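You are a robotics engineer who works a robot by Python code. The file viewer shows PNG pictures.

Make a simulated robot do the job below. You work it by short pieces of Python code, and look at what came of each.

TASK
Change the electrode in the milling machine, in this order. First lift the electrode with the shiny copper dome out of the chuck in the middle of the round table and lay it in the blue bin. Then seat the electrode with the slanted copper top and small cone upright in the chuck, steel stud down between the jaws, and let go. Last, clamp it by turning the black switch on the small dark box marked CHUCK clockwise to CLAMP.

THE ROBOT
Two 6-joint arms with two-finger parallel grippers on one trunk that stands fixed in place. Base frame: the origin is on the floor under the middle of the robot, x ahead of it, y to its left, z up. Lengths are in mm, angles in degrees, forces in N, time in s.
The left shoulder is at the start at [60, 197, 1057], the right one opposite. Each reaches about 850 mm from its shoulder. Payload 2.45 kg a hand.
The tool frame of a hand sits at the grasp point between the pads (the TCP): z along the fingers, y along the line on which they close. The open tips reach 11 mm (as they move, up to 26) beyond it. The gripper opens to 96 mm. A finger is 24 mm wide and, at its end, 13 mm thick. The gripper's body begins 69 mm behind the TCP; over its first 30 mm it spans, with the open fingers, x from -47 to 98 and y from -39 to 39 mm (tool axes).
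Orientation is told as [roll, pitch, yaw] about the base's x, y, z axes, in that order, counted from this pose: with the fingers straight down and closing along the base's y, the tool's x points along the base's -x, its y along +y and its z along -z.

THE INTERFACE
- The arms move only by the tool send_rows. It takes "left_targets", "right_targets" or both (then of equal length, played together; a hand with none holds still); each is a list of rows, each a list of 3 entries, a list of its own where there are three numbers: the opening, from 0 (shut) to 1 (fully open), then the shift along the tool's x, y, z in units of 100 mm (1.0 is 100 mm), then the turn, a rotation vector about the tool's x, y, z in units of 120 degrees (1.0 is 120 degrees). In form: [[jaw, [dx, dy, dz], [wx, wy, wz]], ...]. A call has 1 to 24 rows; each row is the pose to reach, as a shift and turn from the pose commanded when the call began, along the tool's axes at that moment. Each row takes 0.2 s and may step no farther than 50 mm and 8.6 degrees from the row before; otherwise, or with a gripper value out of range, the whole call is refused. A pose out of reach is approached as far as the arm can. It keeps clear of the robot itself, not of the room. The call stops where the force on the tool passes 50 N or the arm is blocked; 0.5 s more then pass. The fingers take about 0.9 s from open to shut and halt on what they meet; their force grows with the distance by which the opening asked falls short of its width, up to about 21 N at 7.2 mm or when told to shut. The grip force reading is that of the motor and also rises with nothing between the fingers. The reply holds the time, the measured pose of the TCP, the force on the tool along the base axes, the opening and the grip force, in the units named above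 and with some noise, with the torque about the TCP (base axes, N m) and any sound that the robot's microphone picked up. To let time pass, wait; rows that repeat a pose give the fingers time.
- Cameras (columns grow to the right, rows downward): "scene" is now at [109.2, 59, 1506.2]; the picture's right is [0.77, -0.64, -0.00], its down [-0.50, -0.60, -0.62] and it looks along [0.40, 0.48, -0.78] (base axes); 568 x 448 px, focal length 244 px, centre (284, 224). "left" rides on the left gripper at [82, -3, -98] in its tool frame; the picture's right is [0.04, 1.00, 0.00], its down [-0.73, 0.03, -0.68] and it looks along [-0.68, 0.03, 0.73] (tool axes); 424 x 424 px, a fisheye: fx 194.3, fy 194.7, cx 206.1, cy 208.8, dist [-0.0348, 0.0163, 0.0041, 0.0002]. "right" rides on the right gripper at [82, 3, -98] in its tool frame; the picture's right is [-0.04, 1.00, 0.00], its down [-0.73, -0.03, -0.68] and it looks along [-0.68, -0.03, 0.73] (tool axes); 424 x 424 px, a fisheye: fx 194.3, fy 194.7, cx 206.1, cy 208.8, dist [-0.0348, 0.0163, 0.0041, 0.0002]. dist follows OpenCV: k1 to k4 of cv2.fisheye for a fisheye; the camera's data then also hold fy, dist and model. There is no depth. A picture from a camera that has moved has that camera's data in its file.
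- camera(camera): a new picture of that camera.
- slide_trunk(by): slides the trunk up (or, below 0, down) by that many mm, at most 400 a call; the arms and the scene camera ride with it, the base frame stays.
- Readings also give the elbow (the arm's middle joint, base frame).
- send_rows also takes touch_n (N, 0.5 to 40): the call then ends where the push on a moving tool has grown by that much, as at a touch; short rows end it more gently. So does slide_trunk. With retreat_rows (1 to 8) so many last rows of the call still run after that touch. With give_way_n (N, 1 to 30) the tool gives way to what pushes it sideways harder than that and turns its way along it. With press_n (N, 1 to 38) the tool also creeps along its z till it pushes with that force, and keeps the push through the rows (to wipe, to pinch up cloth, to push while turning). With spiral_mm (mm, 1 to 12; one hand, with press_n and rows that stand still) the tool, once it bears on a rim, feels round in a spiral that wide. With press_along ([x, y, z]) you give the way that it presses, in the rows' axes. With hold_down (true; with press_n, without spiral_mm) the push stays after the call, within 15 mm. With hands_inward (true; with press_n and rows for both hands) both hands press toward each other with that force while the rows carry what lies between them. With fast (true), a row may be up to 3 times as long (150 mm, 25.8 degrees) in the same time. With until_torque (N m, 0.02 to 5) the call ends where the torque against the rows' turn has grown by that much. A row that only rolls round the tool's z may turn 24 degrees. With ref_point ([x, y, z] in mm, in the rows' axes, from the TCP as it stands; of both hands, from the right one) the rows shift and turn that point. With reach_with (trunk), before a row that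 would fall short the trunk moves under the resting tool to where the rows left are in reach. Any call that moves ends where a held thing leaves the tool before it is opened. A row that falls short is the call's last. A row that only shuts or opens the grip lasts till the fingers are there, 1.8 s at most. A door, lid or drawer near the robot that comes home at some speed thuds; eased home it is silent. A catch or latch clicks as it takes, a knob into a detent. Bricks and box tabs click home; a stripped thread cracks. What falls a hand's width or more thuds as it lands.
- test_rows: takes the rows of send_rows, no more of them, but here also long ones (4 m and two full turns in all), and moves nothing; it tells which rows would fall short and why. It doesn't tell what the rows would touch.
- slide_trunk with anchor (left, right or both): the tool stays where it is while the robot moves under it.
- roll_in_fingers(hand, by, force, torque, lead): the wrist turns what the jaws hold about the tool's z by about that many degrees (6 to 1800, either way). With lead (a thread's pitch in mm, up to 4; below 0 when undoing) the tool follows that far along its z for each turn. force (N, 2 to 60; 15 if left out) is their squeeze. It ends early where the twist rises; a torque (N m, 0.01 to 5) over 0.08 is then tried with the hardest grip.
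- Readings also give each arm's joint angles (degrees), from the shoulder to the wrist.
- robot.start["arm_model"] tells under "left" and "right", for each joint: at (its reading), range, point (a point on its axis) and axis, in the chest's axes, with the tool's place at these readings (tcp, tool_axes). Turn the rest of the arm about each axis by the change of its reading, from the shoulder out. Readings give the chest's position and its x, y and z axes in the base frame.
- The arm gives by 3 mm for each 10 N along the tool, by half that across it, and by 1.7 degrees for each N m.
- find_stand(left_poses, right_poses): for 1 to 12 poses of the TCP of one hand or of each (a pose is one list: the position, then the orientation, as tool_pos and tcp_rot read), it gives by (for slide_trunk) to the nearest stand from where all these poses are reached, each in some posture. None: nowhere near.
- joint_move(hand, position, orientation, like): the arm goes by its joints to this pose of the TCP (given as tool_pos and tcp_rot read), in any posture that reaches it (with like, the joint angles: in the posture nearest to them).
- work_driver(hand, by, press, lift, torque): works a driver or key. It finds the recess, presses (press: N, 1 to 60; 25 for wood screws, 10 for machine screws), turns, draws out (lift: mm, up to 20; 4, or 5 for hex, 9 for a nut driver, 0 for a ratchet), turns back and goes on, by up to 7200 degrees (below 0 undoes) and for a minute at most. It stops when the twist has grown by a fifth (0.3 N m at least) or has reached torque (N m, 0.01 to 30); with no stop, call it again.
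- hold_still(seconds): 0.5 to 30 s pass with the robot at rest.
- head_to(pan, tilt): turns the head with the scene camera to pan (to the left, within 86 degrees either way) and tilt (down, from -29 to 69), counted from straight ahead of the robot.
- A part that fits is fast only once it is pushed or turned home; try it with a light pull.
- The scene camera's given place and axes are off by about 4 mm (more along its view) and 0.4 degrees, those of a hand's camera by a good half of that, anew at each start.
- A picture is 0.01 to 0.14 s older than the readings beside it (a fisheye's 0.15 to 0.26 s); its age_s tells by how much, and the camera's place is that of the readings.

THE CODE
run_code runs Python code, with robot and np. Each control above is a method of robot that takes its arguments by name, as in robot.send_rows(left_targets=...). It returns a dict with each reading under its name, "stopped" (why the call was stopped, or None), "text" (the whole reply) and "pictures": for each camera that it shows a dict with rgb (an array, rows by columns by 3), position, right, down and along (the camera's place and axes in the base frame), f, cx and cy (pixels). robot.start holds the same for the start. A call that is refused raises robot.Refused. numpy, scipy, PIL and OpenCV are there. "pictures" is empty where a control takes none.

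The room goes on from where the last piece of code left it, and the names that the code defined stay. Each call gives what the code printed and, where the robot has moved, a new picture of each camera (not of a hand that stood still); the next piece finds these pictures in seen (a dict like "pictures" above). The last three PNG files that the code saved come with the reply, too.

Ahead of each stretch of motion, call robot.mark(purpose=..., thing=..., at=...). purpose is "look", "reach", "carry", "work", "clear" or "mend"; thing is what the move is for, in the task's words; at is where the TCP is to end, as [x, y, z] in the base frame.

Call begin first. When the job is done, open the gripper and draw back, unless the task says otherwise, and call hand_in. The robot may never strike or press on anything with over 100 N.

Request:
begin()

```text
The code runs in /workdir/runs/start0.
t: 0.0
left_tool_pos: [330.4, 407.7, 1210.3]
left_tcp_rot: [0.0, 0.1, 0.0]
left_wrist_force: [-0.8, -0.3, -0.3]
left_wrist_torque: [-0.02, 0.0, 0.01]
left_gripper_width: 95.8
left_finger_force: 0.1
left_joint angles: [14.3, -5.2, 0.0, 84.2, -19.5, 95.5, -17.1]
left_elbow: [67.2, 313.2, 1372.9]
right_tool_pos: [303.8, 2.3, 1299.7]
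right_tcp_rot: [0.0, 0.0, -0.1]
right_wrist_force: [0.7, 0.6, 0.0]
right_wrist_torque: [0.02, 0.01, 0.01]
right_gripper_width: 95.8
right_finger_force: 0.1
right_joint angles: [-55.1, 19.5, 0.0, 64.6, -12.2, 112.1, 52.1]
right_elbow: [144.2, -189.1, 1385.5]
trunk travel left (down, up): [-532.0, 58.0]
chest position: [-0.1, -0.0, 1055.3]
chest axes: [[1.0, 0.0, -0.0003], [0.0, 1.0, 0.0], [0.0003, 0.0, 1.0]]
head pan, tilt: [50.5, 51.5]
at 0 s; pictures: scene, right, left
```

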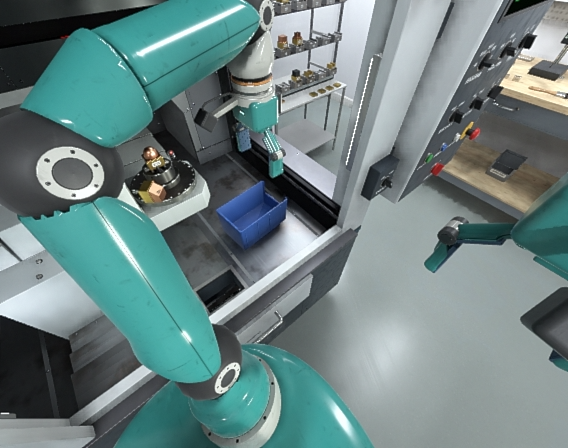

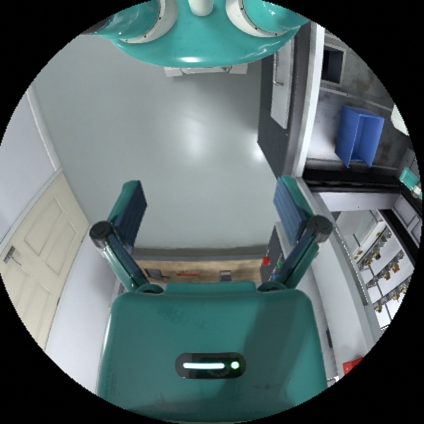

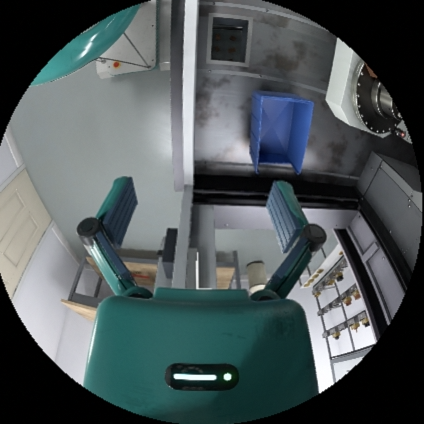

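```python
from PIL import Image
import cv2, json
S=robot.start
for k,v in S.items():
    if k not in('pictures','text'): print(k,v)
for n,p in S['pictures'].items():
    print(n,{k:v for k,v in p.items() if k!='rgb'})
def crop(p,box,s,name):
    im=Image.fromarray(p['rgb']).crop(box)
    im=im.resize((im.width*s,im.height*s),Image.LANCZOS); im.save(name)
P0=S['pictures']
crop(P0['scene'],(0,0,568,448),2,'a.png')
crop(P0['scene'],(110,120,230,230),8,'b.png')
crop(P0['left'],(0,0,424,424),3,'c.png')
```

```text
stopped None
t 0.0
left_tool_pos [330.4, 407.7, 1210.3]
left_tcp_rot [0.0, 0.1, 0.0]
left_wrist_force [-0.8, -0.3, -0.3]
left_wrist_torque [-0.02, 0.0, 0.01]
left_gripper_width 95.8
left_finger_force 0.1
left_joint angles [14.3, -5.2, 0.0, 84.2, -19.5, 95.5, -17.1]
left_elbow [67.2, 313.2, 1372.9]
right_tool_pos [303.8, 2.3, 1299.7]
right_tcp_rot [0.0, 0.0, -0.1]
right_wrist_force [0.7, 0.6, 0.0]
right_wrist_torque [0.02, 0.01, 0.01]
right_gripper_width 95.8
right_finger_force 0.1
right_joint angles [-55.1, 19.5, 0.0, 64.6, -12.2, 112.1, 52.1]
right_elbow [144.2, -189.1, 1385.5]
trunk travel left (down, up) [-532.0, 58.0]
chest position [-0.1, -0.0, 1055.3]
chest axes [[1.0, 0.0, -0.0003], [0.0, 1.0, 0.0], [0.0003, 0.0, 1.0]]
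head pan, tilt [50.5, 51.5]
arm_model {'left': {'at': [14.28, -5.17, 0.0, 84.2, -19.5, 95.49, -17.11], 'range': [[-129.0, 129.0], [-84.0, 118.0], [0.0, 0.0], [2.0, 147.0], [-164.0, 164.0], [-115.0, 115.0], [-172.0, 172.0]], 'point': [[59.7, 142.9, -147.0], [59.7, 197.2, 1.5], [50.9, 229.4, 96.2], [64.6, 313.8, 317.3], [144.9, 350.9, 359.4], [329.4, 407.7, 378.0], [329.4, 407.7, 308.0]], 'axis': [[-0.0003, 0.3429, 0.9394], [-0.2466, 0.9103, -0.3324], [0.0, 0.0, 0.0], [-0.2466, 0.9103, -0.3324], [-0.9514, -0.2928, -0.096], [-0.2941, 0.9558, -0.0001], [-0.0004, 0.0, 1.0]], 'slides': [False, False, False, False, False, False, False], 'tcp': [329.5, 407.7, 156.4], 'tool_axes': [[-1.0, 0.0, -0.0004], [0.0, 1.0, 0.0001], [0.0004, 0.0, -1.0]]}, 'right': {'at': [-55.08, 19.47, 0.0, 64.6, -12.23, 112.14, 52.07], 'range': [[-129.0, 129.0], [-84.0, 118.0], [0.0, 0.0], [2.0, 147.0], [-164.0, 164.0], [-115.0, 115.0], [-172.0, 172.0]], 'point': [[59.7, -143.0, -147.0], [59.7, -197.2, 1.5], [78.8, -203.9, 99.9], [142.6, -189.7, 327.7], [192.4, -138.0, 394.3], [302.8, 3.7, 467.4], [302.8, 3.7, 397.4]], 'axis': [[0.0003, 0.3429, -0.9394], [-0.82, 0.5377, 0.196], [0.0, 0.0, 0.0], [-0.82, 0.5377, 0.196], [0.5693, 0.7306, 0.377], [-0.7888, 0.6147, -0.0001], [0.0002, 0.0, -1.0]], 'slides': [False, False, False, False, False, False, False], 'tcp': [302.9, 3.7, 245.8], 'tool_axes': [[-1.0, 0.0, -0.0002], [0.0, 1.0, 0.0], [0.0002, 0.0, -1.0]]}}
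scene {'position': array([ 109.2,   59. , 1506.2]), 'right': array([ 7.712e-01, -6.366e-01, -2.000e-04]), 'down': array([-0.4983, -0.6035, -0.6225]), 'along': array([ 0.3962,  0.4802, -0.7826]), 'f': 243.6, 'cx': 284.0, 'cy': 224.0, 'age_s': 0.015}
right {'position': array([ 221.3,    7.2, 1396.7]), 'right': array([3.930e-02, 9.992e-01, 9.000e-04]), 'down': array([ 0.7346, -0.0296,  0.6778]), 'along': array([ 0.6774, -0.0261, -0.7352]), 'f': 194.3, 'cx': 206.1, 'cy': 208.8, 'fy': 194.7, 'dist': array([-0.0348,  0.0163,  0.0041,  0.0002]), 'model': 'fisheye', 'age_s': 0.228}
left {'position': array([ 248.1,  405.3, 1309.1]), 'right': array([-4.000e-02,  9.992e-01, -4.000e-04]), 'down': array([0.7334, 0.0296, 0.6792]), 'along': array([ 0.6786,  0.0268, -0.7339]), 'f': 194.3, 'cx': 206.1, 'cy': 208.8, 'fy': 194.7, 'dist': array([-0.0348,  0.0163,  0.0041,  0.0002]), 'model': 'fisheye', 'age_s': 0.19}
at 0 s; pictures: a.png, b.png, c.png
```

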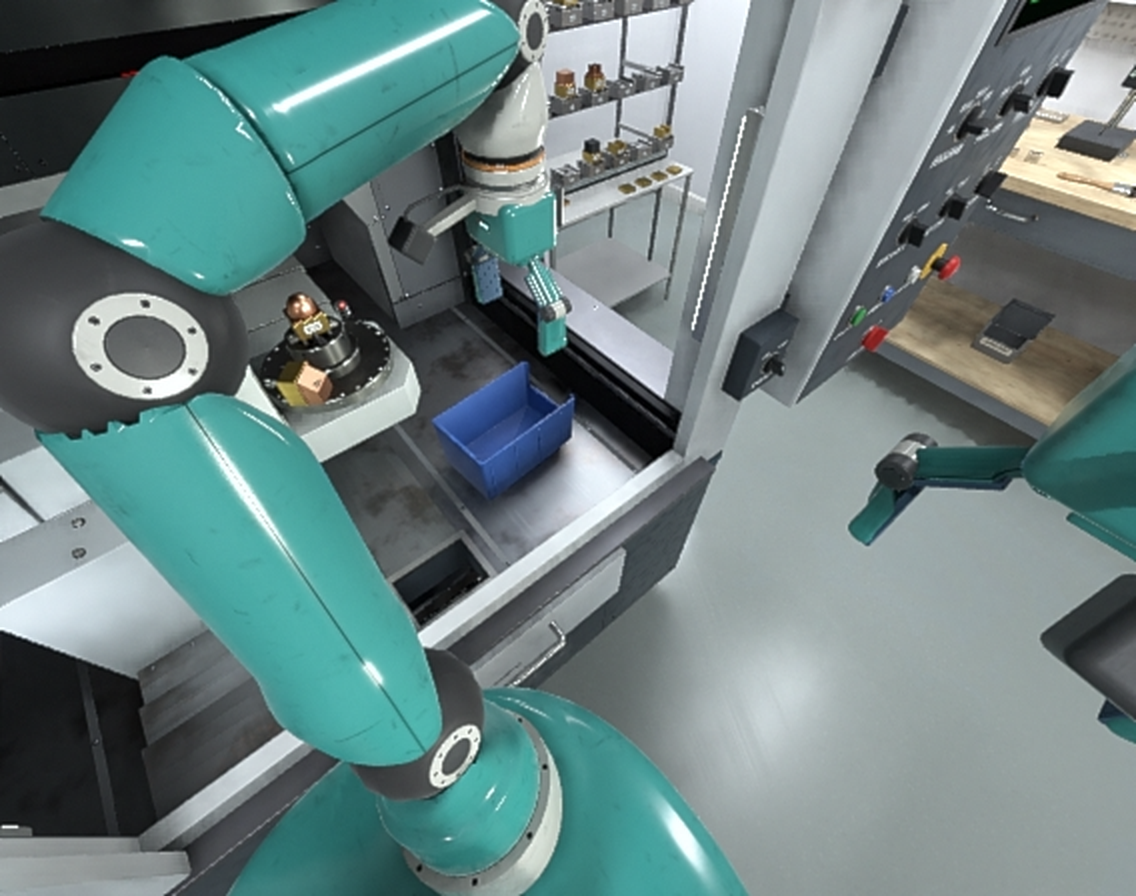

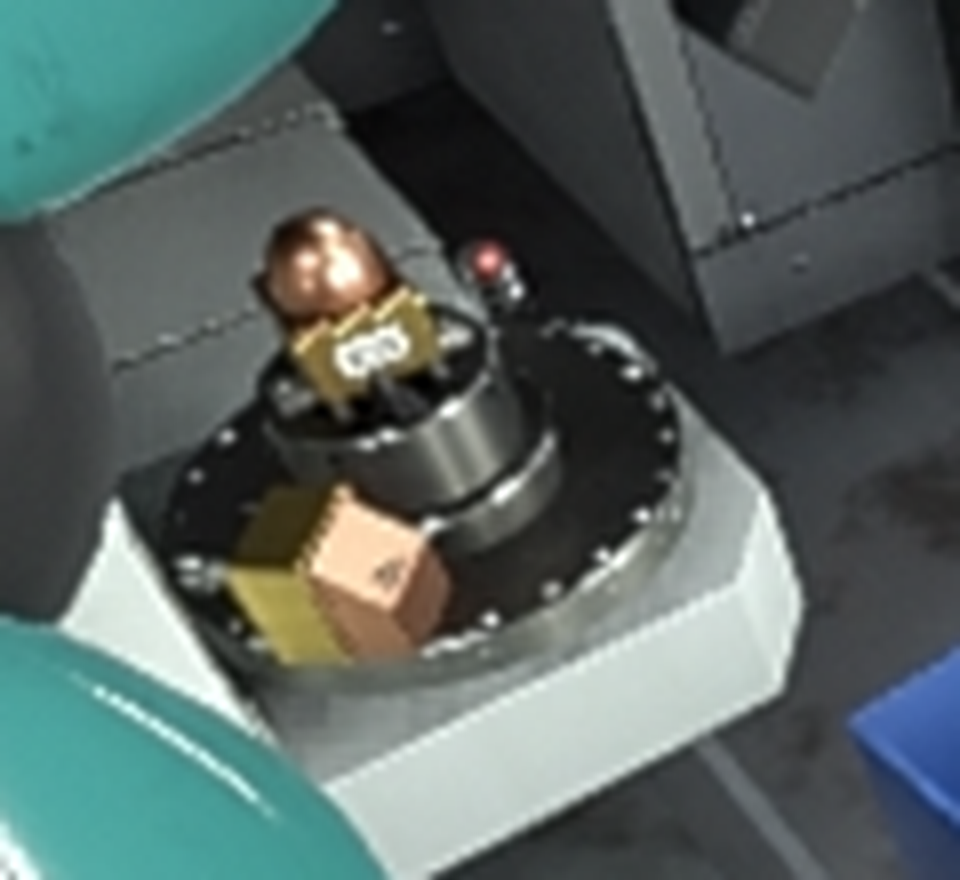

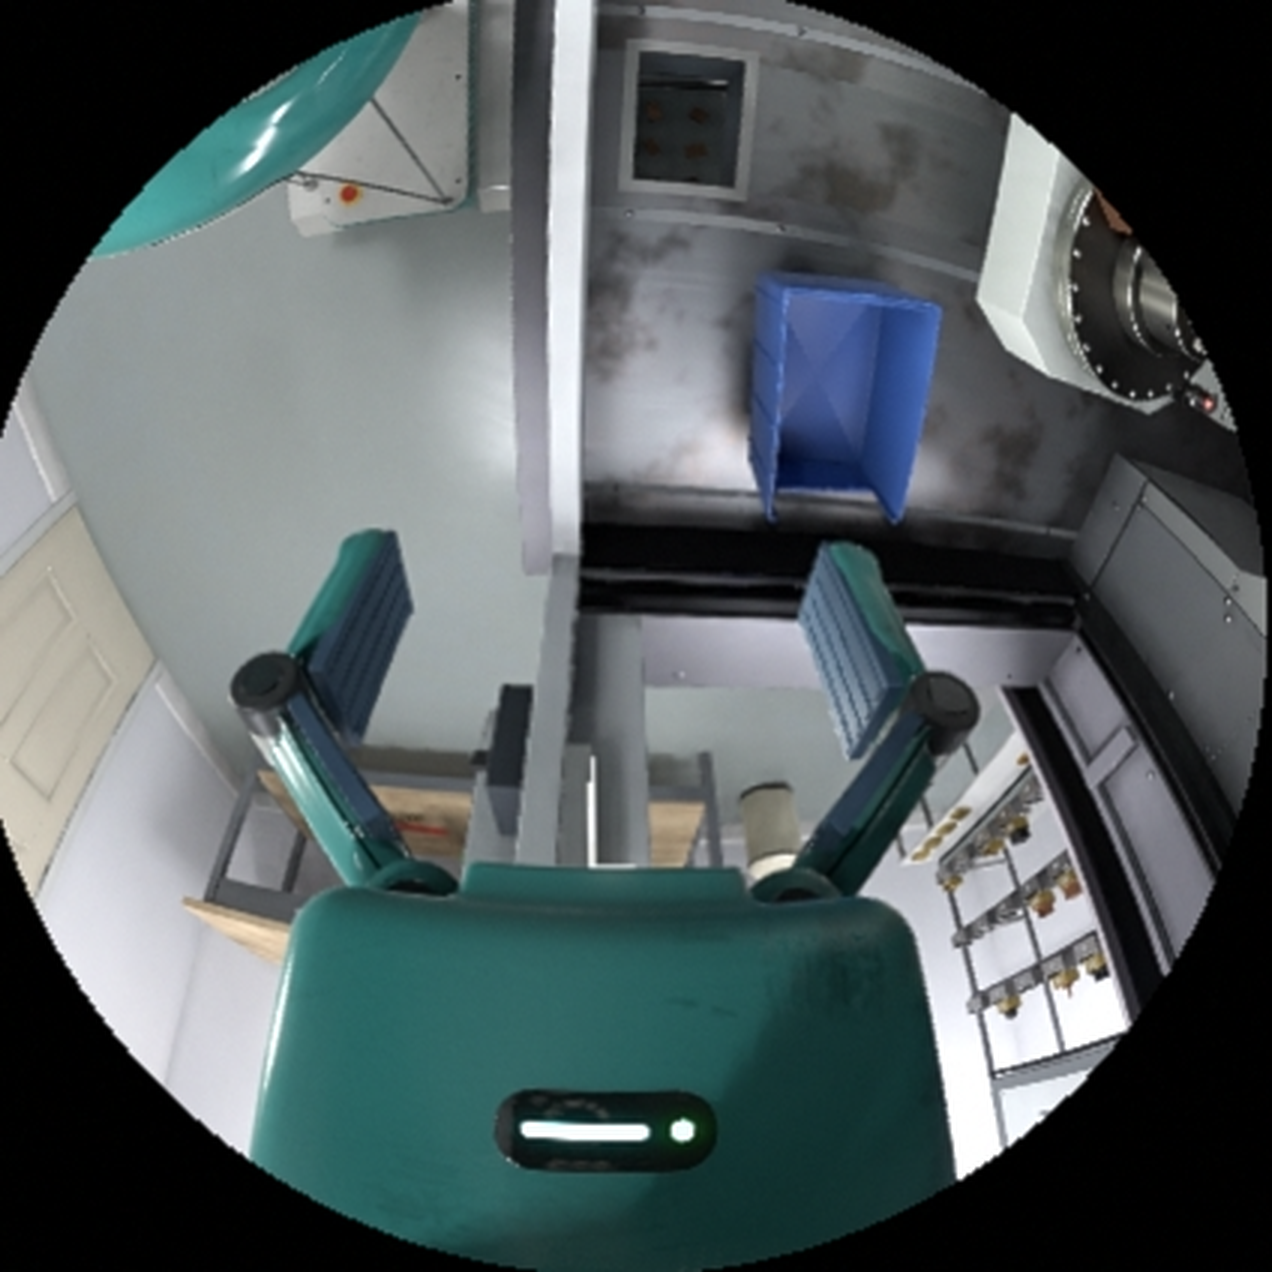

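```python
from scipy.spatial.transform import Rotation as Rot
from scipy.optimize import least_squares
np.set_printoptions(precision=2,suppress=True,linewidth=150)
def ray(p,u,v):
    if p.get('model')=='fisheye':
        x=(u-p['cx'])/p['f']; y=(v-p['cy'])/p['fy']; td=np.hypot(x,y); k=p['dist']; t=td
        for _ in range(30):
            f=t*(1+k[0]*t**2+k[1]*t**4+k[2]*t**6+k[3]*t**8)-td
            t-=f/(1+3*k[0]*t**2+5*k[1]*t**4+7*k[2]*t**6+9*k[3]*t**8)
        d=np.array([x/max(td,1e-9)*np.sin(t),y/max(td,1e-9)*np.sin(t),np.cos(t)])
    else:
        d=np.array([(u-p['cx'])/p['f'],(v-p['cy'])/p['f'],1.]); d/=np.linalg.norm(d)
    return np.array(p['position'],float), d[0]*np.array(p['right'])+d[1]*np.array(p['down'])+d[2]*np.array(p['along'])
def proj(p,X):
    X=np.atleast_2d(np.array(X,float))-p['position']
    x=X@p['right'];y=X@p['down'];z=X@p['along']
    if p.get('model')=='fisheye':
        r=np.hypot(x,y)+1e-9;t=np.arctan2(r,z);k=p['dist']
        td=t*(1+k[0]*t**2+k[1]*t**4+k[2]*t**6+k[3]*t**8)
        o=np.c_[p['cx']+p['f']*td*x/r,p['cy']+p['fy']*td*y/r]
    else: o=np.c_[p['cx']+p['f']*x/z,p['cy']+p['f']*y/z]
    return o if len(o)>1 else o[0]
def tri(*obs):
    A=np.zeros((3,3));b=np.zeros(3);R=[]
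    for p,u,v in obs:
        o,d=ray(p,u,v);d=d/np.linalg.norm(d);M=np.eye(3)-np.outer(d,d);A+=M;b+=M@o;R.append((o,M))
    X=np.linalg.solve(A,b)
    return X,np.array([np.linalg.norm(M@(X-o)) for o,M in R])
def onpl(p,u,v,val,ax=2):
    o,d=ray(p,u,v);return o+d*(val-o[ax])/d[ax]
from PIL import ImageDraw
def zoom(p,box,s,name,pts=None,lines=None,grid=10,gamma=1.0):
    a=p['rgb'].astype(float)
    a=(255*(a/255)**gamma).astype(np.uint8)
    im=Image.fromarray(a).crop(box)
    im=im.resize((im.width*s,im.height*s),Image.BICUBIC); d=ImageDraw.Draw(im)
    T=lambda u,v:((u-box[0]+.5)*s,(v-box[1]+.5)*s)
    if grid:
        for u in range(-(-box[0]//grid)*grid,box[2],grid):
            x=T(u,0)[0]; d.line([x,0,x,8],fill=(255,255,0)); d.text((x+2,8),str(u),fill=(255,255,0))
        for v in range(-(-box[1]//grid)*grid,box[3],grid):
            y=T(0,v)[1]; d.line([0,y,8,y],fill=(255,255,0)); d.text((10,y-4),str(v),fill=(255,255,0))
    if pts is not None:
        for X in pts:
            x,y=T(*proj(p,X)); d.ellipse([x-3,y-3,x+3,y+3],outline=(0,255,0))
    if lines is not None:
        for L in lines:
            d.line([T(*q) for q in proj(p,L)],fill=(0,255,255),width=1)
    im.save(name)
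zoom(P0['scene'],(200,160,300,260),9,'a.png')
zoom(P0['left'],(230,30,424,200),6,'b.png')
zoom(P0['right'],(230,60,424,320),5,'c.png')
```

```text
at 0 s; pictures: a.png, b.png, c.png
```

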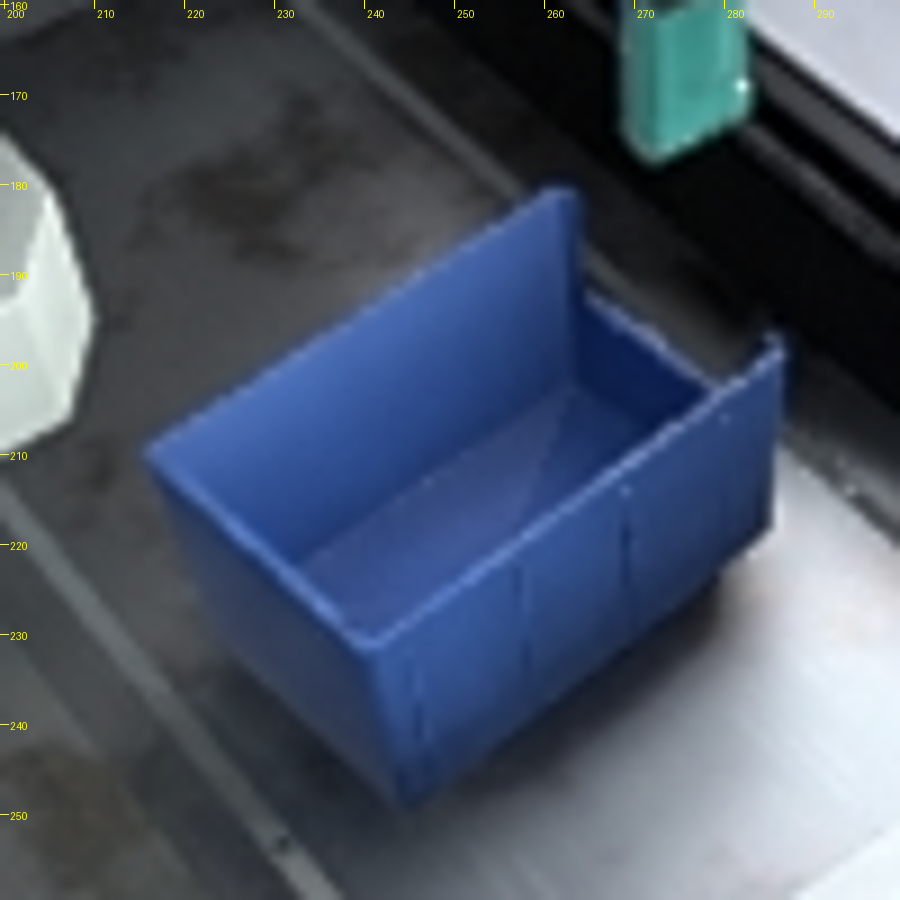

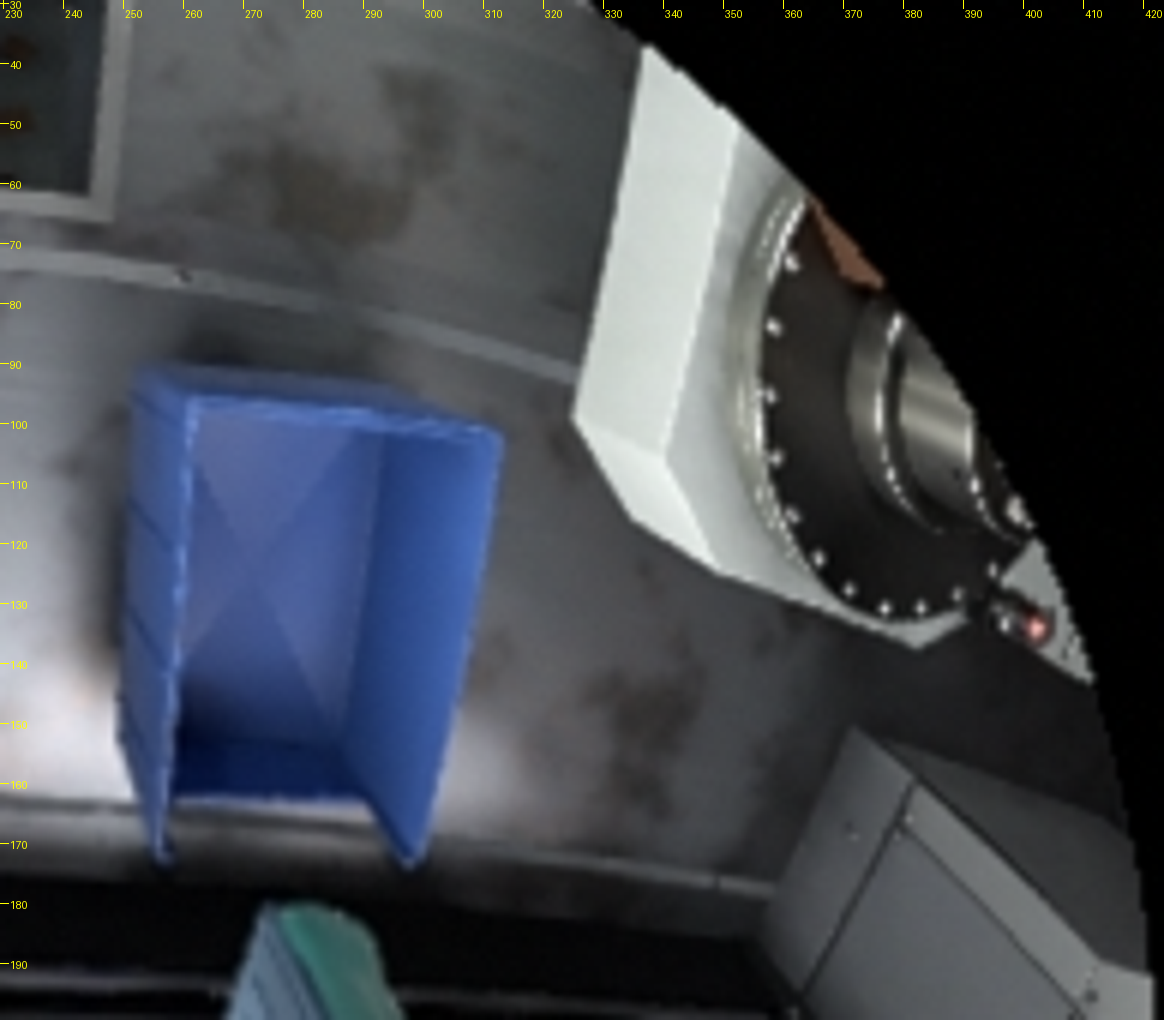

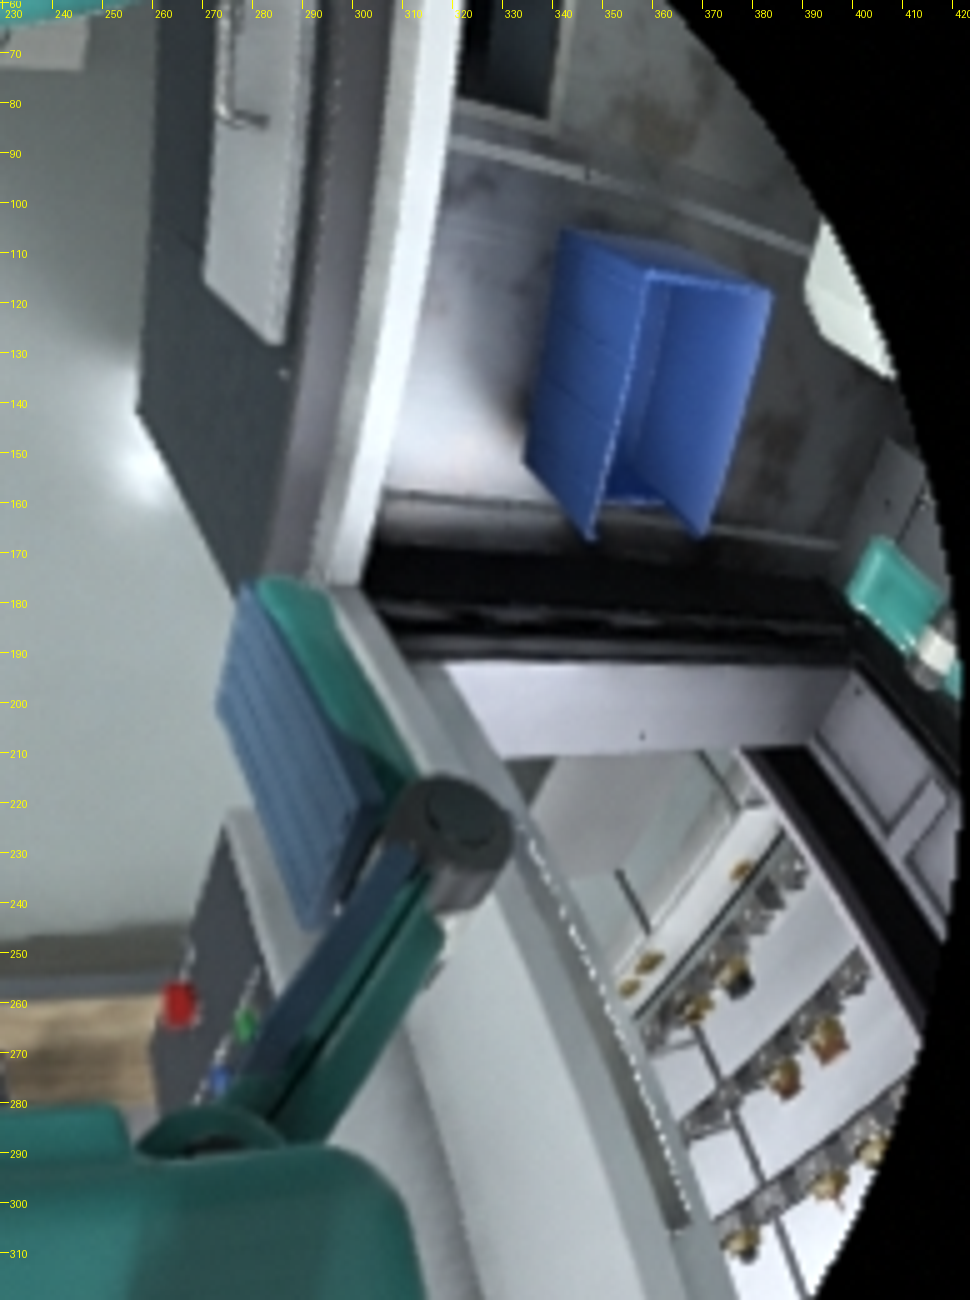

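```python
s,l,r=P0['scene'],P0['left'],P0['right']
print('bin near -x',tri((s,240.5,231),(l,261,96),(r,359,114)))
print('bin far -x',tri((s,216,210),(l,312.5,101.5),(r,383,118)))
print('bin near +x',tri((s,286,198),(l,256,173),(r,347.5,167)))
print('bin far +x',tri((s,262,180.5),(l,298,173.5),(r,369.5,166.5)))
print('bin bottom near -x',tri((s,244.5,249),(l,252,91),(r,342,105.5)))
print('bin inner bottom far +x',tri((s,263,202.5),(l,286,154)))
print('red ball',tri((s,110+487/8-.5,120+260/8-.5),(l,402,134)))
print('table corner top',tri((s,110+735/8-.5,120+590/8-.5),(l,340,105.5)))
print('table corner top2',tri((s,110+762/8-.5,120+485/8-.5),(l,349,124.5)))
print('sill corner',tri((s,337,225),(l,193,184.5),(r,301.5,176.5)))
zoom(s,(340,130,430,240),9,'a.png')
zoom(l,(140,200,220,300),9,'b.png',gamma=.7)
zoom(s,(120,135,210,215),12,'c.png',gamma=.7)
```

```text
bin near -x (array([311.82, 539.53, 836.71]), array([1.89, 0.04, 1.88]))
bin far -x (array([298.68, 687.01, 828.21]), array([0.88, 0.42, 0.63]))
bin near +x (array([534.8 , 562.25, 837.17]), array([0.52, 1.5 , 1.67]))
bin far +x (array([522.25, 699.54, 837.48]), array([1.68, 2.26, 3.13]))
bin bottom near -x (array([313.91, 543.52, 719.03]), array([0.41, 1.9 , 1.77]))
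bin inner bottom far +x (array([521.33, 704.53, 708.12]), array([2.05, 2.05]))
red ball (array([279.21, 941.87, 952.47]), array([0.63, 0.63]))
table corner top (array([279.93, 727.23, 897.26]), array([0.18, 0.18]))
table corner top2 (array([316.19, 757.23, 917.53]), array([0.83, 0.83]))
sill corner (array([622.67, 375.19, 787.16]), array([5.53, 1.7 , 4.29]))
at 0 s; pictures: a.png, b.png, c.png
```

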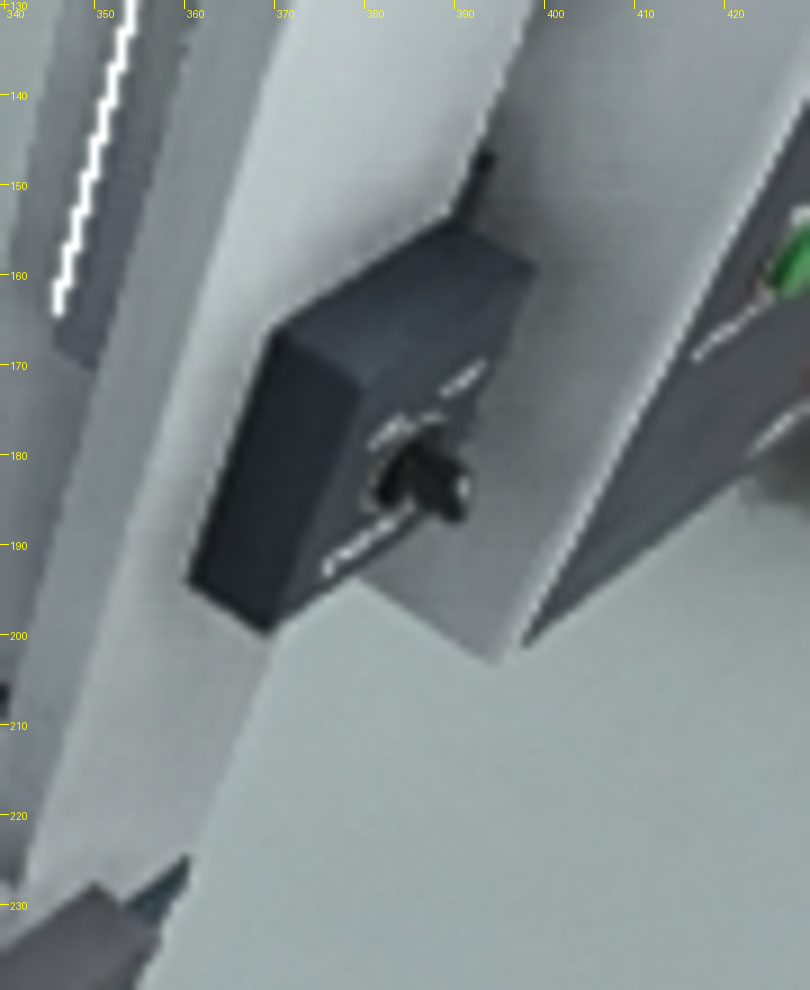

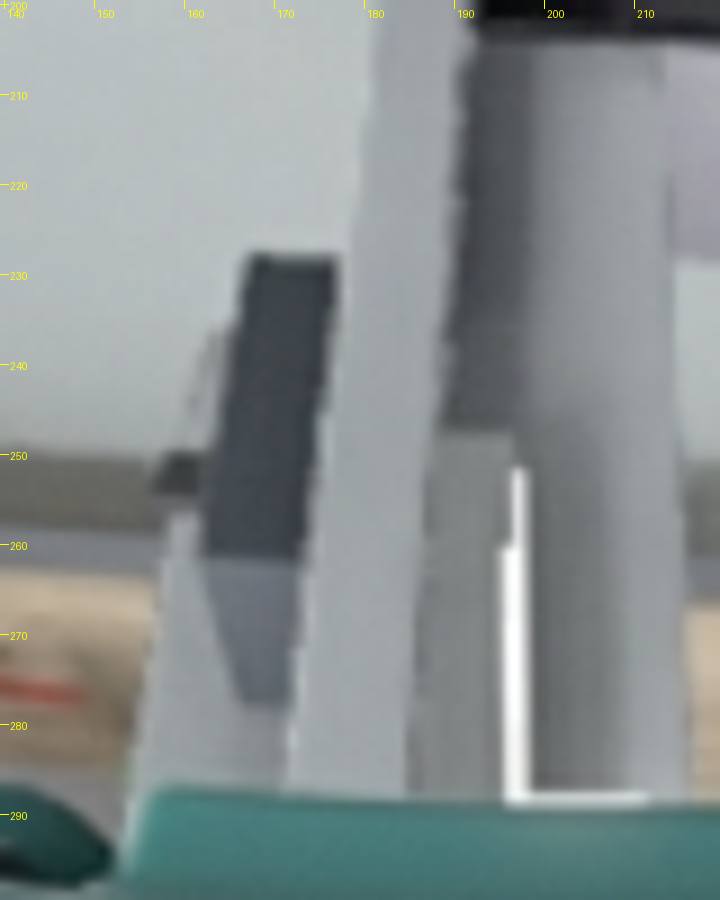

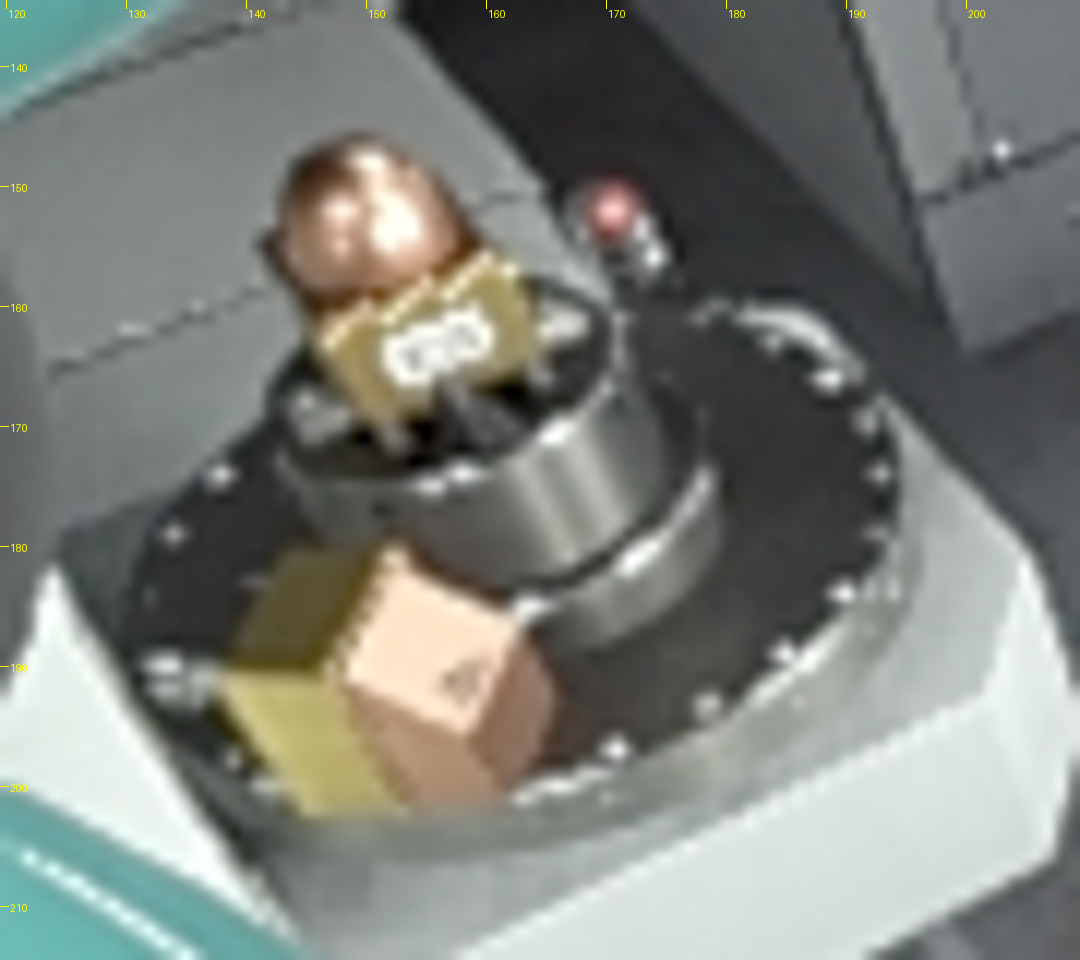

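```python
def snap(cam,n=6):
    ps=[robot.camera(camera=cam)['pictures'][cam] for _ in range(n)]
    p=dict(ps[-1]); p['rgb']=np.mean([q['rgb'].astype(float) for q in ps],0).round().astype(np.uint8)
    for k in('position','right','down','along'): p[k]=np.mean([q[k] for q in ps],0)
    return p
s=snap('scene',8); l=snap('left',6)
print(s['position'],l['position'])
print('box top front -x',tri((s,379.5,172),(l,162,261.5)))
print('box top back -x',tri((s,370,166),(l,173,261.5)))
print('box bot front -x',tri((s,369.5,200),(l,167,228)))
print('box bot back -x',tri((s,360,194),(l,177,228)))
print('box top front +x',tri((s,399,159),(l,166,278)))
print('knob tip',tri((s,390.5,184),(l,157,252)))
bs=[(137.7,174),(134,179),(170.7,197),(178.5,193.2),(185,189),(189.7,184),(192.5,179),(192.8,174),(191.7,169.5),(188.5,166),(184,163)]
bl=[(361.3,73),(358.3,84),(357.7,95.3),(358.8,105.7),(361.6,115),(366,122.3),(371,127.6),(377,130.8),(383,130.8),(389.2,128.5),(395,124.3)]
def res(q):
    return [np.linalg.norm(onpl(p,u,v,q[2])[:2]-q[:2])-q[3] for p,B in((s,bs),(l,bl)) for u,v in B]
f=least_squares(res,[200,850,920,100]);print(f.x,np.array(f.fun))
for p,B in((s,bs),(l,bl)):
    print([round(float(np.degrees(np.arctan2(*(onpl(p,u,v,f.x[2])[:2]-f.x[:2])[::-1]))),1) for u,v in B])
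zoom(s,(120,135,210,215),12,'c.png',gamma=.7)
zoom(s,(0,0,300,240),4,'b.png',gamma=.5,grid=20)
```

```text
[ 109.2   59.  1506.2] [ 248.1  405.3 1309.1]
box top front -x (array([ 670.5 ,  309.67, 1053.61]), array([0.44, 0.44]))
box top back -x (array([ 662.87,  339.81, 1058.25]), array([1.34, 1.34]))
box bot front -x (array([672.28, 307.75, 938.37]), array([0.38, 0.38]))
box bot back -x (array([659.14, 339.51, 948.94]), array([0.83, 0.83]))
box top front +x (array([ 762.71,  308.27, 1055.18]), array([0.08, 0.08]))
knob tip (array([712.5 , 281.78, 999.91]), array([2.11, 2.11]))
[200.08 841.87 930.23 103.29] [ 0.57 -0.12  0.19 -0.81  0.44  0.39  0.79 -0.73  0.02 -0.69  0.74 -0.37  0.22 -0.11  0.04  0.02 -0.77 -0.02  1.23  0.52 -0.49 -1.07]
[125.2, 140.3, -98.9, -83.5, -68.9, -53.9, -39.4, -24.1, -8.9, 5.7, 21.2]
[-99.2, -83.6, -68.5, -53.9, -39.1, -24.0, -9.2, 6.4, 20.7, 35.7, 50.7]
at 0 s; pictures: c.png, b.png
```

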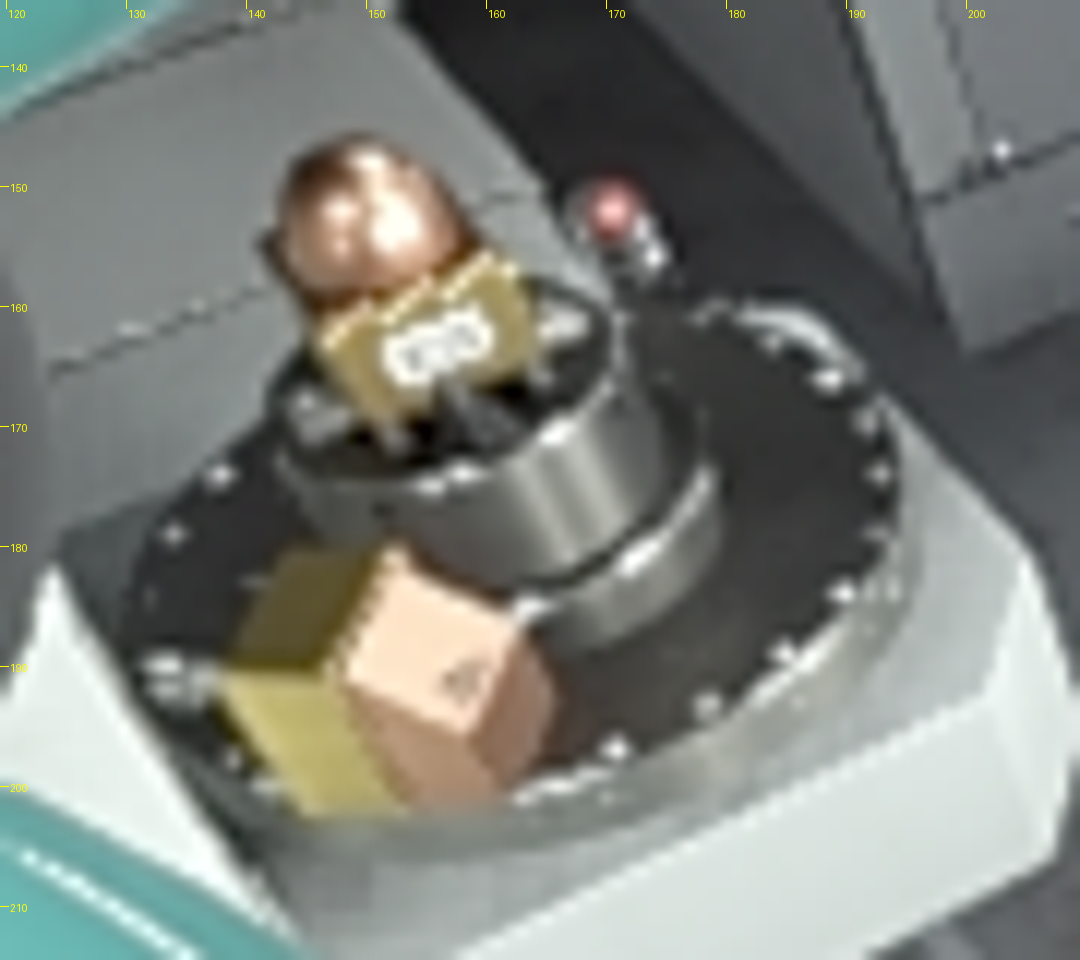

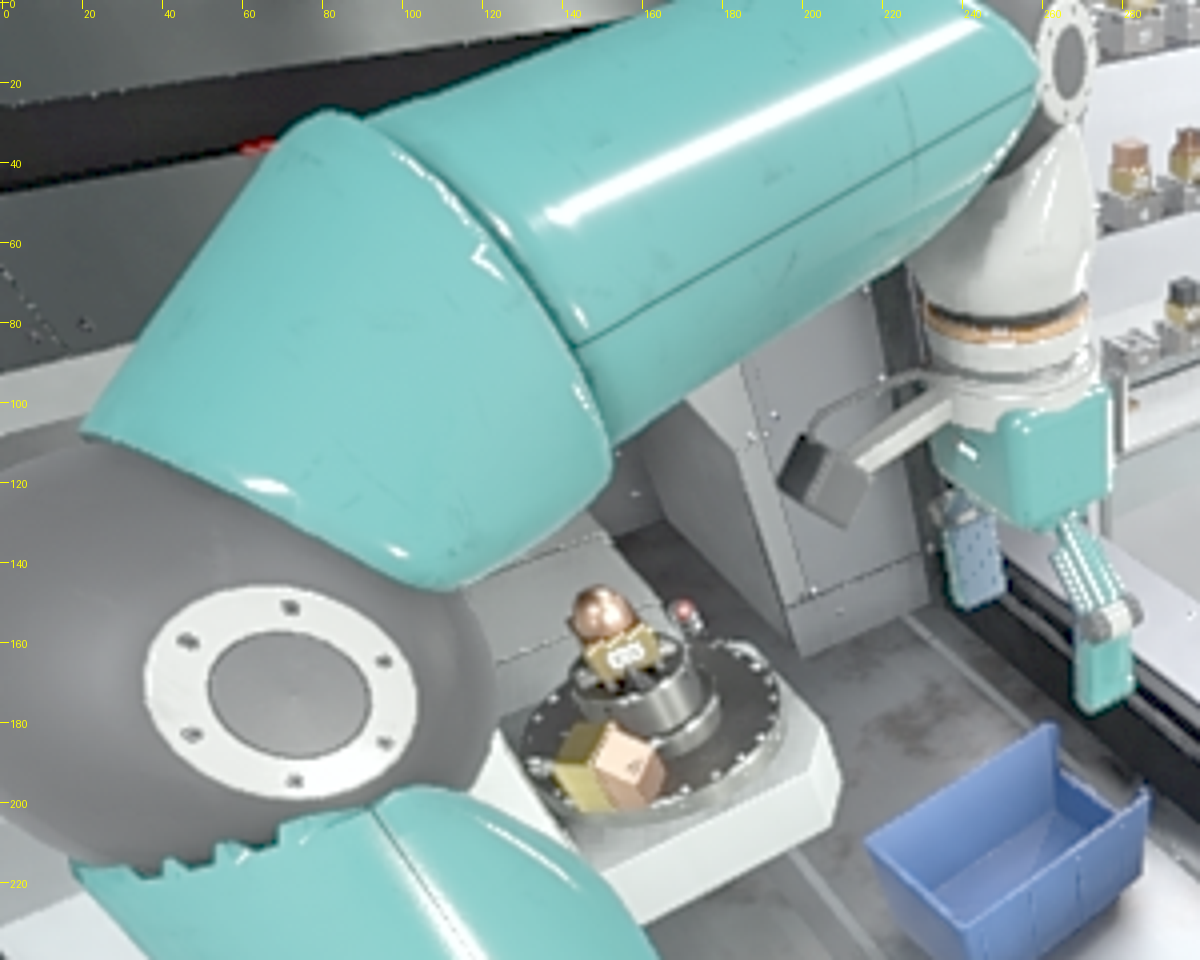

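```python
C=np.array([200.,842.])
# old electrode: front face corners, assumed plane y
for y in (812,816,820):
    print(y,[onpl(s,u,v,y,1) for u,v in((145.5,163.5),(162,155.8),(150.5,170),(164.5,164.5))])
print('dome top',onpl(s,148.5,145.6,850,1),'dome l/r',onpl(s,142.7,153,842,1),onpl(s,157,151,842,1))
print('chuck rim front',onpl(s,160,173.5,842-44,1),onpl(s,160,173.5,842-48,1))
print('new bottom',[onpl(s,u,v,929) for u,v in((145,202.3),(153.5,202.3),(161,201.5),(166,193))])
for z in (975,980,985):
    print(z,[onpl(s,u,v,z) for u,v in((138,190.5),(146.5,190.7),(151.5,180),(144,180.5))])
print('copper top face',[onpl(s,u,v,975) for u,v in((148,190.5),(158.5,195.5),(162.5,186),(152.5,181))])
print('stud',onpl(s,131.5,190.7,955),onpl(s,138,191.5,955))
AM=S['arm_model']
def fk(hand,q,chest=np.array([-0.1,0,1055.3]),full=False):
    m=AM[hand];R=np.eye(3);t=np.zeros(3);pts=[]
    for i in range(7):
        a=np.array(m['axis'][i]);p=np.array(m['point'][i]);pts.append(R@p+t+chest)
        if np.linalg.norm(a)<.5: continue
        Ri=Rot.from_rotvec(a/np.linalg.norm(a)*np.radians(q[i]-m['at'][i])).as_matrix()
        t=R@(p-Ri@p)+t;R=R@Ri
    X=R@np.array(m['tcp'])+t+chest;Rt=R@np.array(m['tool_axes']).T
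    return (X,Rt,np.array(pts)) if full else (X,Rt)
R0=np.diag([-1.,1,-1])
def rpy2R(e): return Rot.from_euler('xyz',e,degrees=True).as_matrix()@R0
def R2rpy(R): return Rot.from_matrix(R@R0.T).as_euler('xyz',degrees=True)
IDX=[0,1,3,4,5,6]
def ik(hand,X,R,q0,chest=np.array([-0.1,0,1055.3])):
    rg=np.array(AM[hand]['range'])[IDX]
    def F(x):
        q=np.zeros(7);q[IDX]=x;P,Q=fk(hand,q,chest)
        return np.r_[P-X,300*Rot.from_matrix(Q@R.T).as_rotvec()]
    f=least_squares(F,np.clip(np.array(q0,float)[IDX],rg[:,0]+.1,rg[:,1]-.1),bounds=(rg[:,0],rg[:,1]))
    q=np.zeros(7);q[IDX]=f.x;return q,np.linalg.norm(f.fun)
def Rap(az,el,camup):
    # fingers point to azimuth az, el below horizontal
    a,e=np.radians([az,el]);h=np.array([np.cos(a),np.sin(a),0]);u=np.array([0,0,1.])
    z=np.cos(e)*h-np.sin(e)*u;x=(np.sin(e)*h+np.cos(e)*u)*(1 if camup else -1)
    return np.c_[x,np.cross(z,x),z]
qL=S['left_joint angles']
for el in (30,45,55,65,75):
  for cu in (0,1):
    for q7 in ((-17,) if not cu else (-160,160)):
        q,e=ik('left',np.array([200,842,1020]),Rap(85,el,cu),qL[:6]+[q7]);print(el,cu,q,round(e,1),fk('left',q,full=True)[2][[3,5]].ravel())
```

```text
812 [array([ 171.05,  812.  , 1029.6 ]), array([ 225.48,  812.  , 1033.06]), array([ 174.91,  812.  , 1002.17]), array([ 221.03,  812.  , 1001.11])]
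816 [array([ 171.38,  816.  , 1027.07]), array([ 226.09,  816.  , 1030.55]), array([175.26, 816.  , 999.49]), array([221.63, 816.  , 998.43])]
820 [array([ 171.71,  820.  , 1024.54]), array([ 226.71,  820.  , 1028.03]), array([175.61, 820.  , 996.82]), array([222.22, 820.  , 995.74])]
dome top [ 207.33  850.   1058.5 ] dome l/r [ 181.06  842.   1047.22] [ 222.33  842.   1036.25]
chuck rim front [194.23 798.   986.6 ] [193.77 794.   989.41]
new bottom [array([109.63, 771.3 , 929.  ]), array([130.99, 753.66, 929.  ]), array([151.26, 741.59, 929.  ]), array([179.82, 769.23, 929.  ])]
975 [array([111.12, 779.14, 975.  ]), array([131.3, 761.3, 975. ]), array([162.1 , 800.61, 975.  ]), array([142.4 , 813.74, 975.  ])]
980 [array([111.1 , 772.36, 980.  ]), array([131.09, 754.69, 980.  ]), array([161.6 , 793.63, 980.  ]), array([142.09, 806.63, 980.  ])]
985 [array([111.08, 765.58, 985.  ]), array([130.88, 748.08, 985.  ]), array([161.11, 786.65, 985.  ]), array([141.78, 799.53, 985.  ])]
copper top face [array([135.25, 759.21, 975.  ]), array([152.  , 716.78, 975.  ]), array([178.4 , 750.22, 975.  ]), array([162.79, 793.78, 975.  ])]
stud [ 94.6  818.74 955.  ] [109.57 801.57 955.  ]
30 0 [  72.84   19.14    0.     94.07 -135.13   17.97  137.06] 0.0 [ 101.72  430.25 1296.08  183.27  650.79 1130.74]
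30 1 [  72.83   19.14    0.     94.05 -135.08   17.97  -43.  ] 0.0 [ 101.72  430.25 1296.08  183.3   650.82 1130.81]
30 1 [ 72.84  19.14   0.    94.03  44.98 -17.94 136.94] 0.0 [ 101.72  430.24 1296.08  183.28  650.85 1130.86]
45 0 [ 73.11  20.44   0.    80.89 -40.23  18.4   42.41] 0.0 [ 103.06  435.48 1290.62  186.35  685.88 1176.68]
45 1 [  73.11   20.44    0.     80.87  -40.21   18.42 -137.61] 0.0 [ 103.08  435.5  1290.6   186.38  685.94 1176.73]
45 1 [ 79.35  19.2    0.    84.36   8.1   10.34 172.  ] 44.7 [  85.98  434.17 1294.47  138.79  686.75 1167.83]
55 0 [ 73.5   24.16   0.    68.43 -18.96  34.6   21.22] 0.0 [ 107.55  449.51 1274.46  188.93  715.36 1201.51]
55 1 [  73.5    24.17    0.     68.4   -18.96   34.62 -158.78] 0.0 [ 107.57  449.55 1274.41  188.95  715.43 1201.56]
55 1 [ 80.37  22.19   0.    73.31   7.29  28.31 172.  ] 52.7 [  86.09  446.41 1281.59  134.19  715.26 1191.98]
65 0 [ 74.    30.99   0.    51.1  -11.34  54.18  13.53] 0.0 [ 115.34  472.46 1242.43  191.84  748.69 1220.83]
65 1 [  74.     31.01    0.     51.06  -11.34   54.21 -166.47] 0.0 [ 115.37  472.52 1242.34  191.87  748.76 1220.86]
65 1 [ 81.06  27.59   0.    58.87   6.11  47.19 172.  ] 60.8 [  88.42  466.35 1256.97  132.31  746.7  1211.14]
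75 0 [74.57 48.12  0.   13.14 -7.57 84.08  8.59] 3.6 [ 132.09  511.94 1151.76  194.04  780.66 1232.82]
75 1 [  74.57   48.12    0.     13.14   -7.58   84.07 -171.41] 3.7 [ 132.1   511.94 1151.76  194.05  780.66 1232.82]
75 1 [ 81.14  36.86   0.    37.57   3.95  68.89 172.  ] 69.2 [  94.75  494.5  1210.8   135.57  778.67 1225.  ]
at 0 s; pictures: none, as the robot has not moved
```

```python
from scipy.spatial.transform import Slerp, RotationSpline
from scipy.interpolate import CubicSpline, PchipInterpolator
last=dict(S)
def cur(hand): return np.array(last[hand+'_tool_pos'],float), rpy2R(last[hand+'_tcp_rot'])
CMD={h:cur(h) for h in('left','right')}; JAW={'left':1.,'right':1.}
def path(hand,wps,step=32,astep=7.0,nmin=3,start=None,ease=(True,True)):
    X0,Q0=start or CMD[hand]
    Xs=np.array([X0]+[np.array(w[0],float) for w in wps]);Rs=Rot.from_matrix([Q0]+[w[1] for w in wps])
    d=[max(np.linalg.norm(Xs[i+1]-Xs[i])/step,np.degrees((Rs[i+1]*Rs[i].inv()).magnitude())/astep,1e-3) for i in range(len(wps))]
    T=np.r_[0,np.cumsum(d)];fx=PchipInterpolator(T,Xs)
    fr=Slerp(T,Rs)
    tt=np.linspace(0,T[-1],600);XX=fx(tt);RR=fr(tt)
    ds=np.maximum(np.linalg.norm(np.diff(XX,axis=0),axis=1)/step,np.degrees((RR[1:]*RR[:-1].inv()).magnitude())/astep)+1e-9
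    sc=np.r_[0,np.cumsum(ds)]
    n=nmin
    while True:
        w=np.ones(n)
        for i,k in enumerate((.35,.75)):
            if i<n:
                if ease[0]: w[i]=min(w[i],k)
                if ease[1]: w[-1-i]=min(w[-1-i],k)
        if w.sum()>=sc[-1]: break
        n+=1
    ts=np.clip(np.interp(np.cumsum(w)/w.sum()*sc[-1],sc,tt),0,T[-1])
    return [(fx(t),fr(t).as_matrix()) for t in ts]
def torows(hand,poses,jaws):
    X0,Q0=CMD[hand]
    return [[float(j),(Q0.T@(X-X0)/100).tolist(),(Rot.from_matrix(Q0.T@Q).as_rotvec(degrees=True)/120).tolist()] for (X,Q),j in zip(poses,jaws)]
def show(o,hand):
    print('t',o['t'],'stopped',o['stopped'],{k.replace(hand+'_',''):v for k,v in o.items() if k.startswith(hand)},'chest',o.get('chest position'))
    ex=[k for k in o if k not in S and not k.startswith(('left','right'))]
    if ex: print({k:o[k] for k in ex})
def run(hand,poses,jaw=None,**kw):
    global last
    n=len(poses)
    jaws=np.full(n,JAW[hand]) if jaw is None else (np.linspace(JAW[hand],jaw,n+1)[1:] if np.isscalar(jaw) else np.array(jaw))
    for i in range(0,n,24):
        o=robot.send_rows(**{hand+'_targets':torows(hand,poses[i:i+24],jaws[i:i+24])},**kw)
        last={**last,**o};CMD[hand]=poses[i:i+24][-1];JAW[hand]=float(jaws[i:i+24][-1])
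        if o['stopped']:
            CMD[hand]=cur(hand);break
    show(o,hand);return o
def sim(hand,poses,q=None,every=1,chest=None):
    q=last[hand+'_joint angles'] if q is None else q;ch=np.array(last['chest position']) if chest is None else chest
    for i,(X,Q) in enumerate(poses):
        q,e=ik(hand,X,Q,q,ch)
        if i%every==0 or i==len(poses)-1: print(i,X.round(),q.round(),round(e,1),fk(hand,q,ch,True)[2][[3,5]].ravel().round())
    return q
p1=path('left',[((215,650,1150),Rap(88,42,0))])
q=sim('left',p1,every=2)
print(robot.test_rows(left_targets=torows('left',p1,[1]*len(p1)))['text'])
```

```text
0 [ 328.  414. 1209.] [ 15.  -6.   0.  85. -20.  94. -16.] 0.0 [  60.  313. 1373.  324.  410. 1430.]
2 [ 313.  444. 1201.] [ 20. -10.   0.  91. -23.  86. -10.] 0.0 [  36.  304. 1375.  294.  421. 1421.]
4 [ 297.  478. 1193.] [ 26. -14.   0.  96. -26.  76.  -2.] 0.0 [  15.  291. 1377.  265.  430. 1407.]
6 [ 281.  512. 1184.] [ 32. -17.   0. 101. -29.  66.   7.] 0.0 [   3.  278. 1379.  241.  438. 1389.]
8 [ 265.  546. 1176.] [ 37. -19.   0. 106. -34.  57.  18.] 0.0 [  -0.  267. 1381.  224.  446. 1369.]
10 [ 248.  580. 1167.] [ 43. -19.   0. 110. -41.  48.  32.] 0.0 [   4.  261. 1383.  213.  455. 1347.]
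12 [ 232.  614. 1159.] [ 47. -17.   0. 112. -51.  41.  51.] 0.0 [  14.  264. 1384.  209.  468. 1323.]
14 [ 218.  644. 1151.] [ 51. -15.   0. 113. -63.  38.  70.] 0.0 [  27.  274. 1383.  209.  482. 1302.]
15 [ 215.  650. 1150.] [ 51. -14.   0. 113. -65.  38.  75.] 0.0 [  30.  277. 1383.  209.  485. 1298.]
every row is in reach
at 0 s; pictures: scene
```

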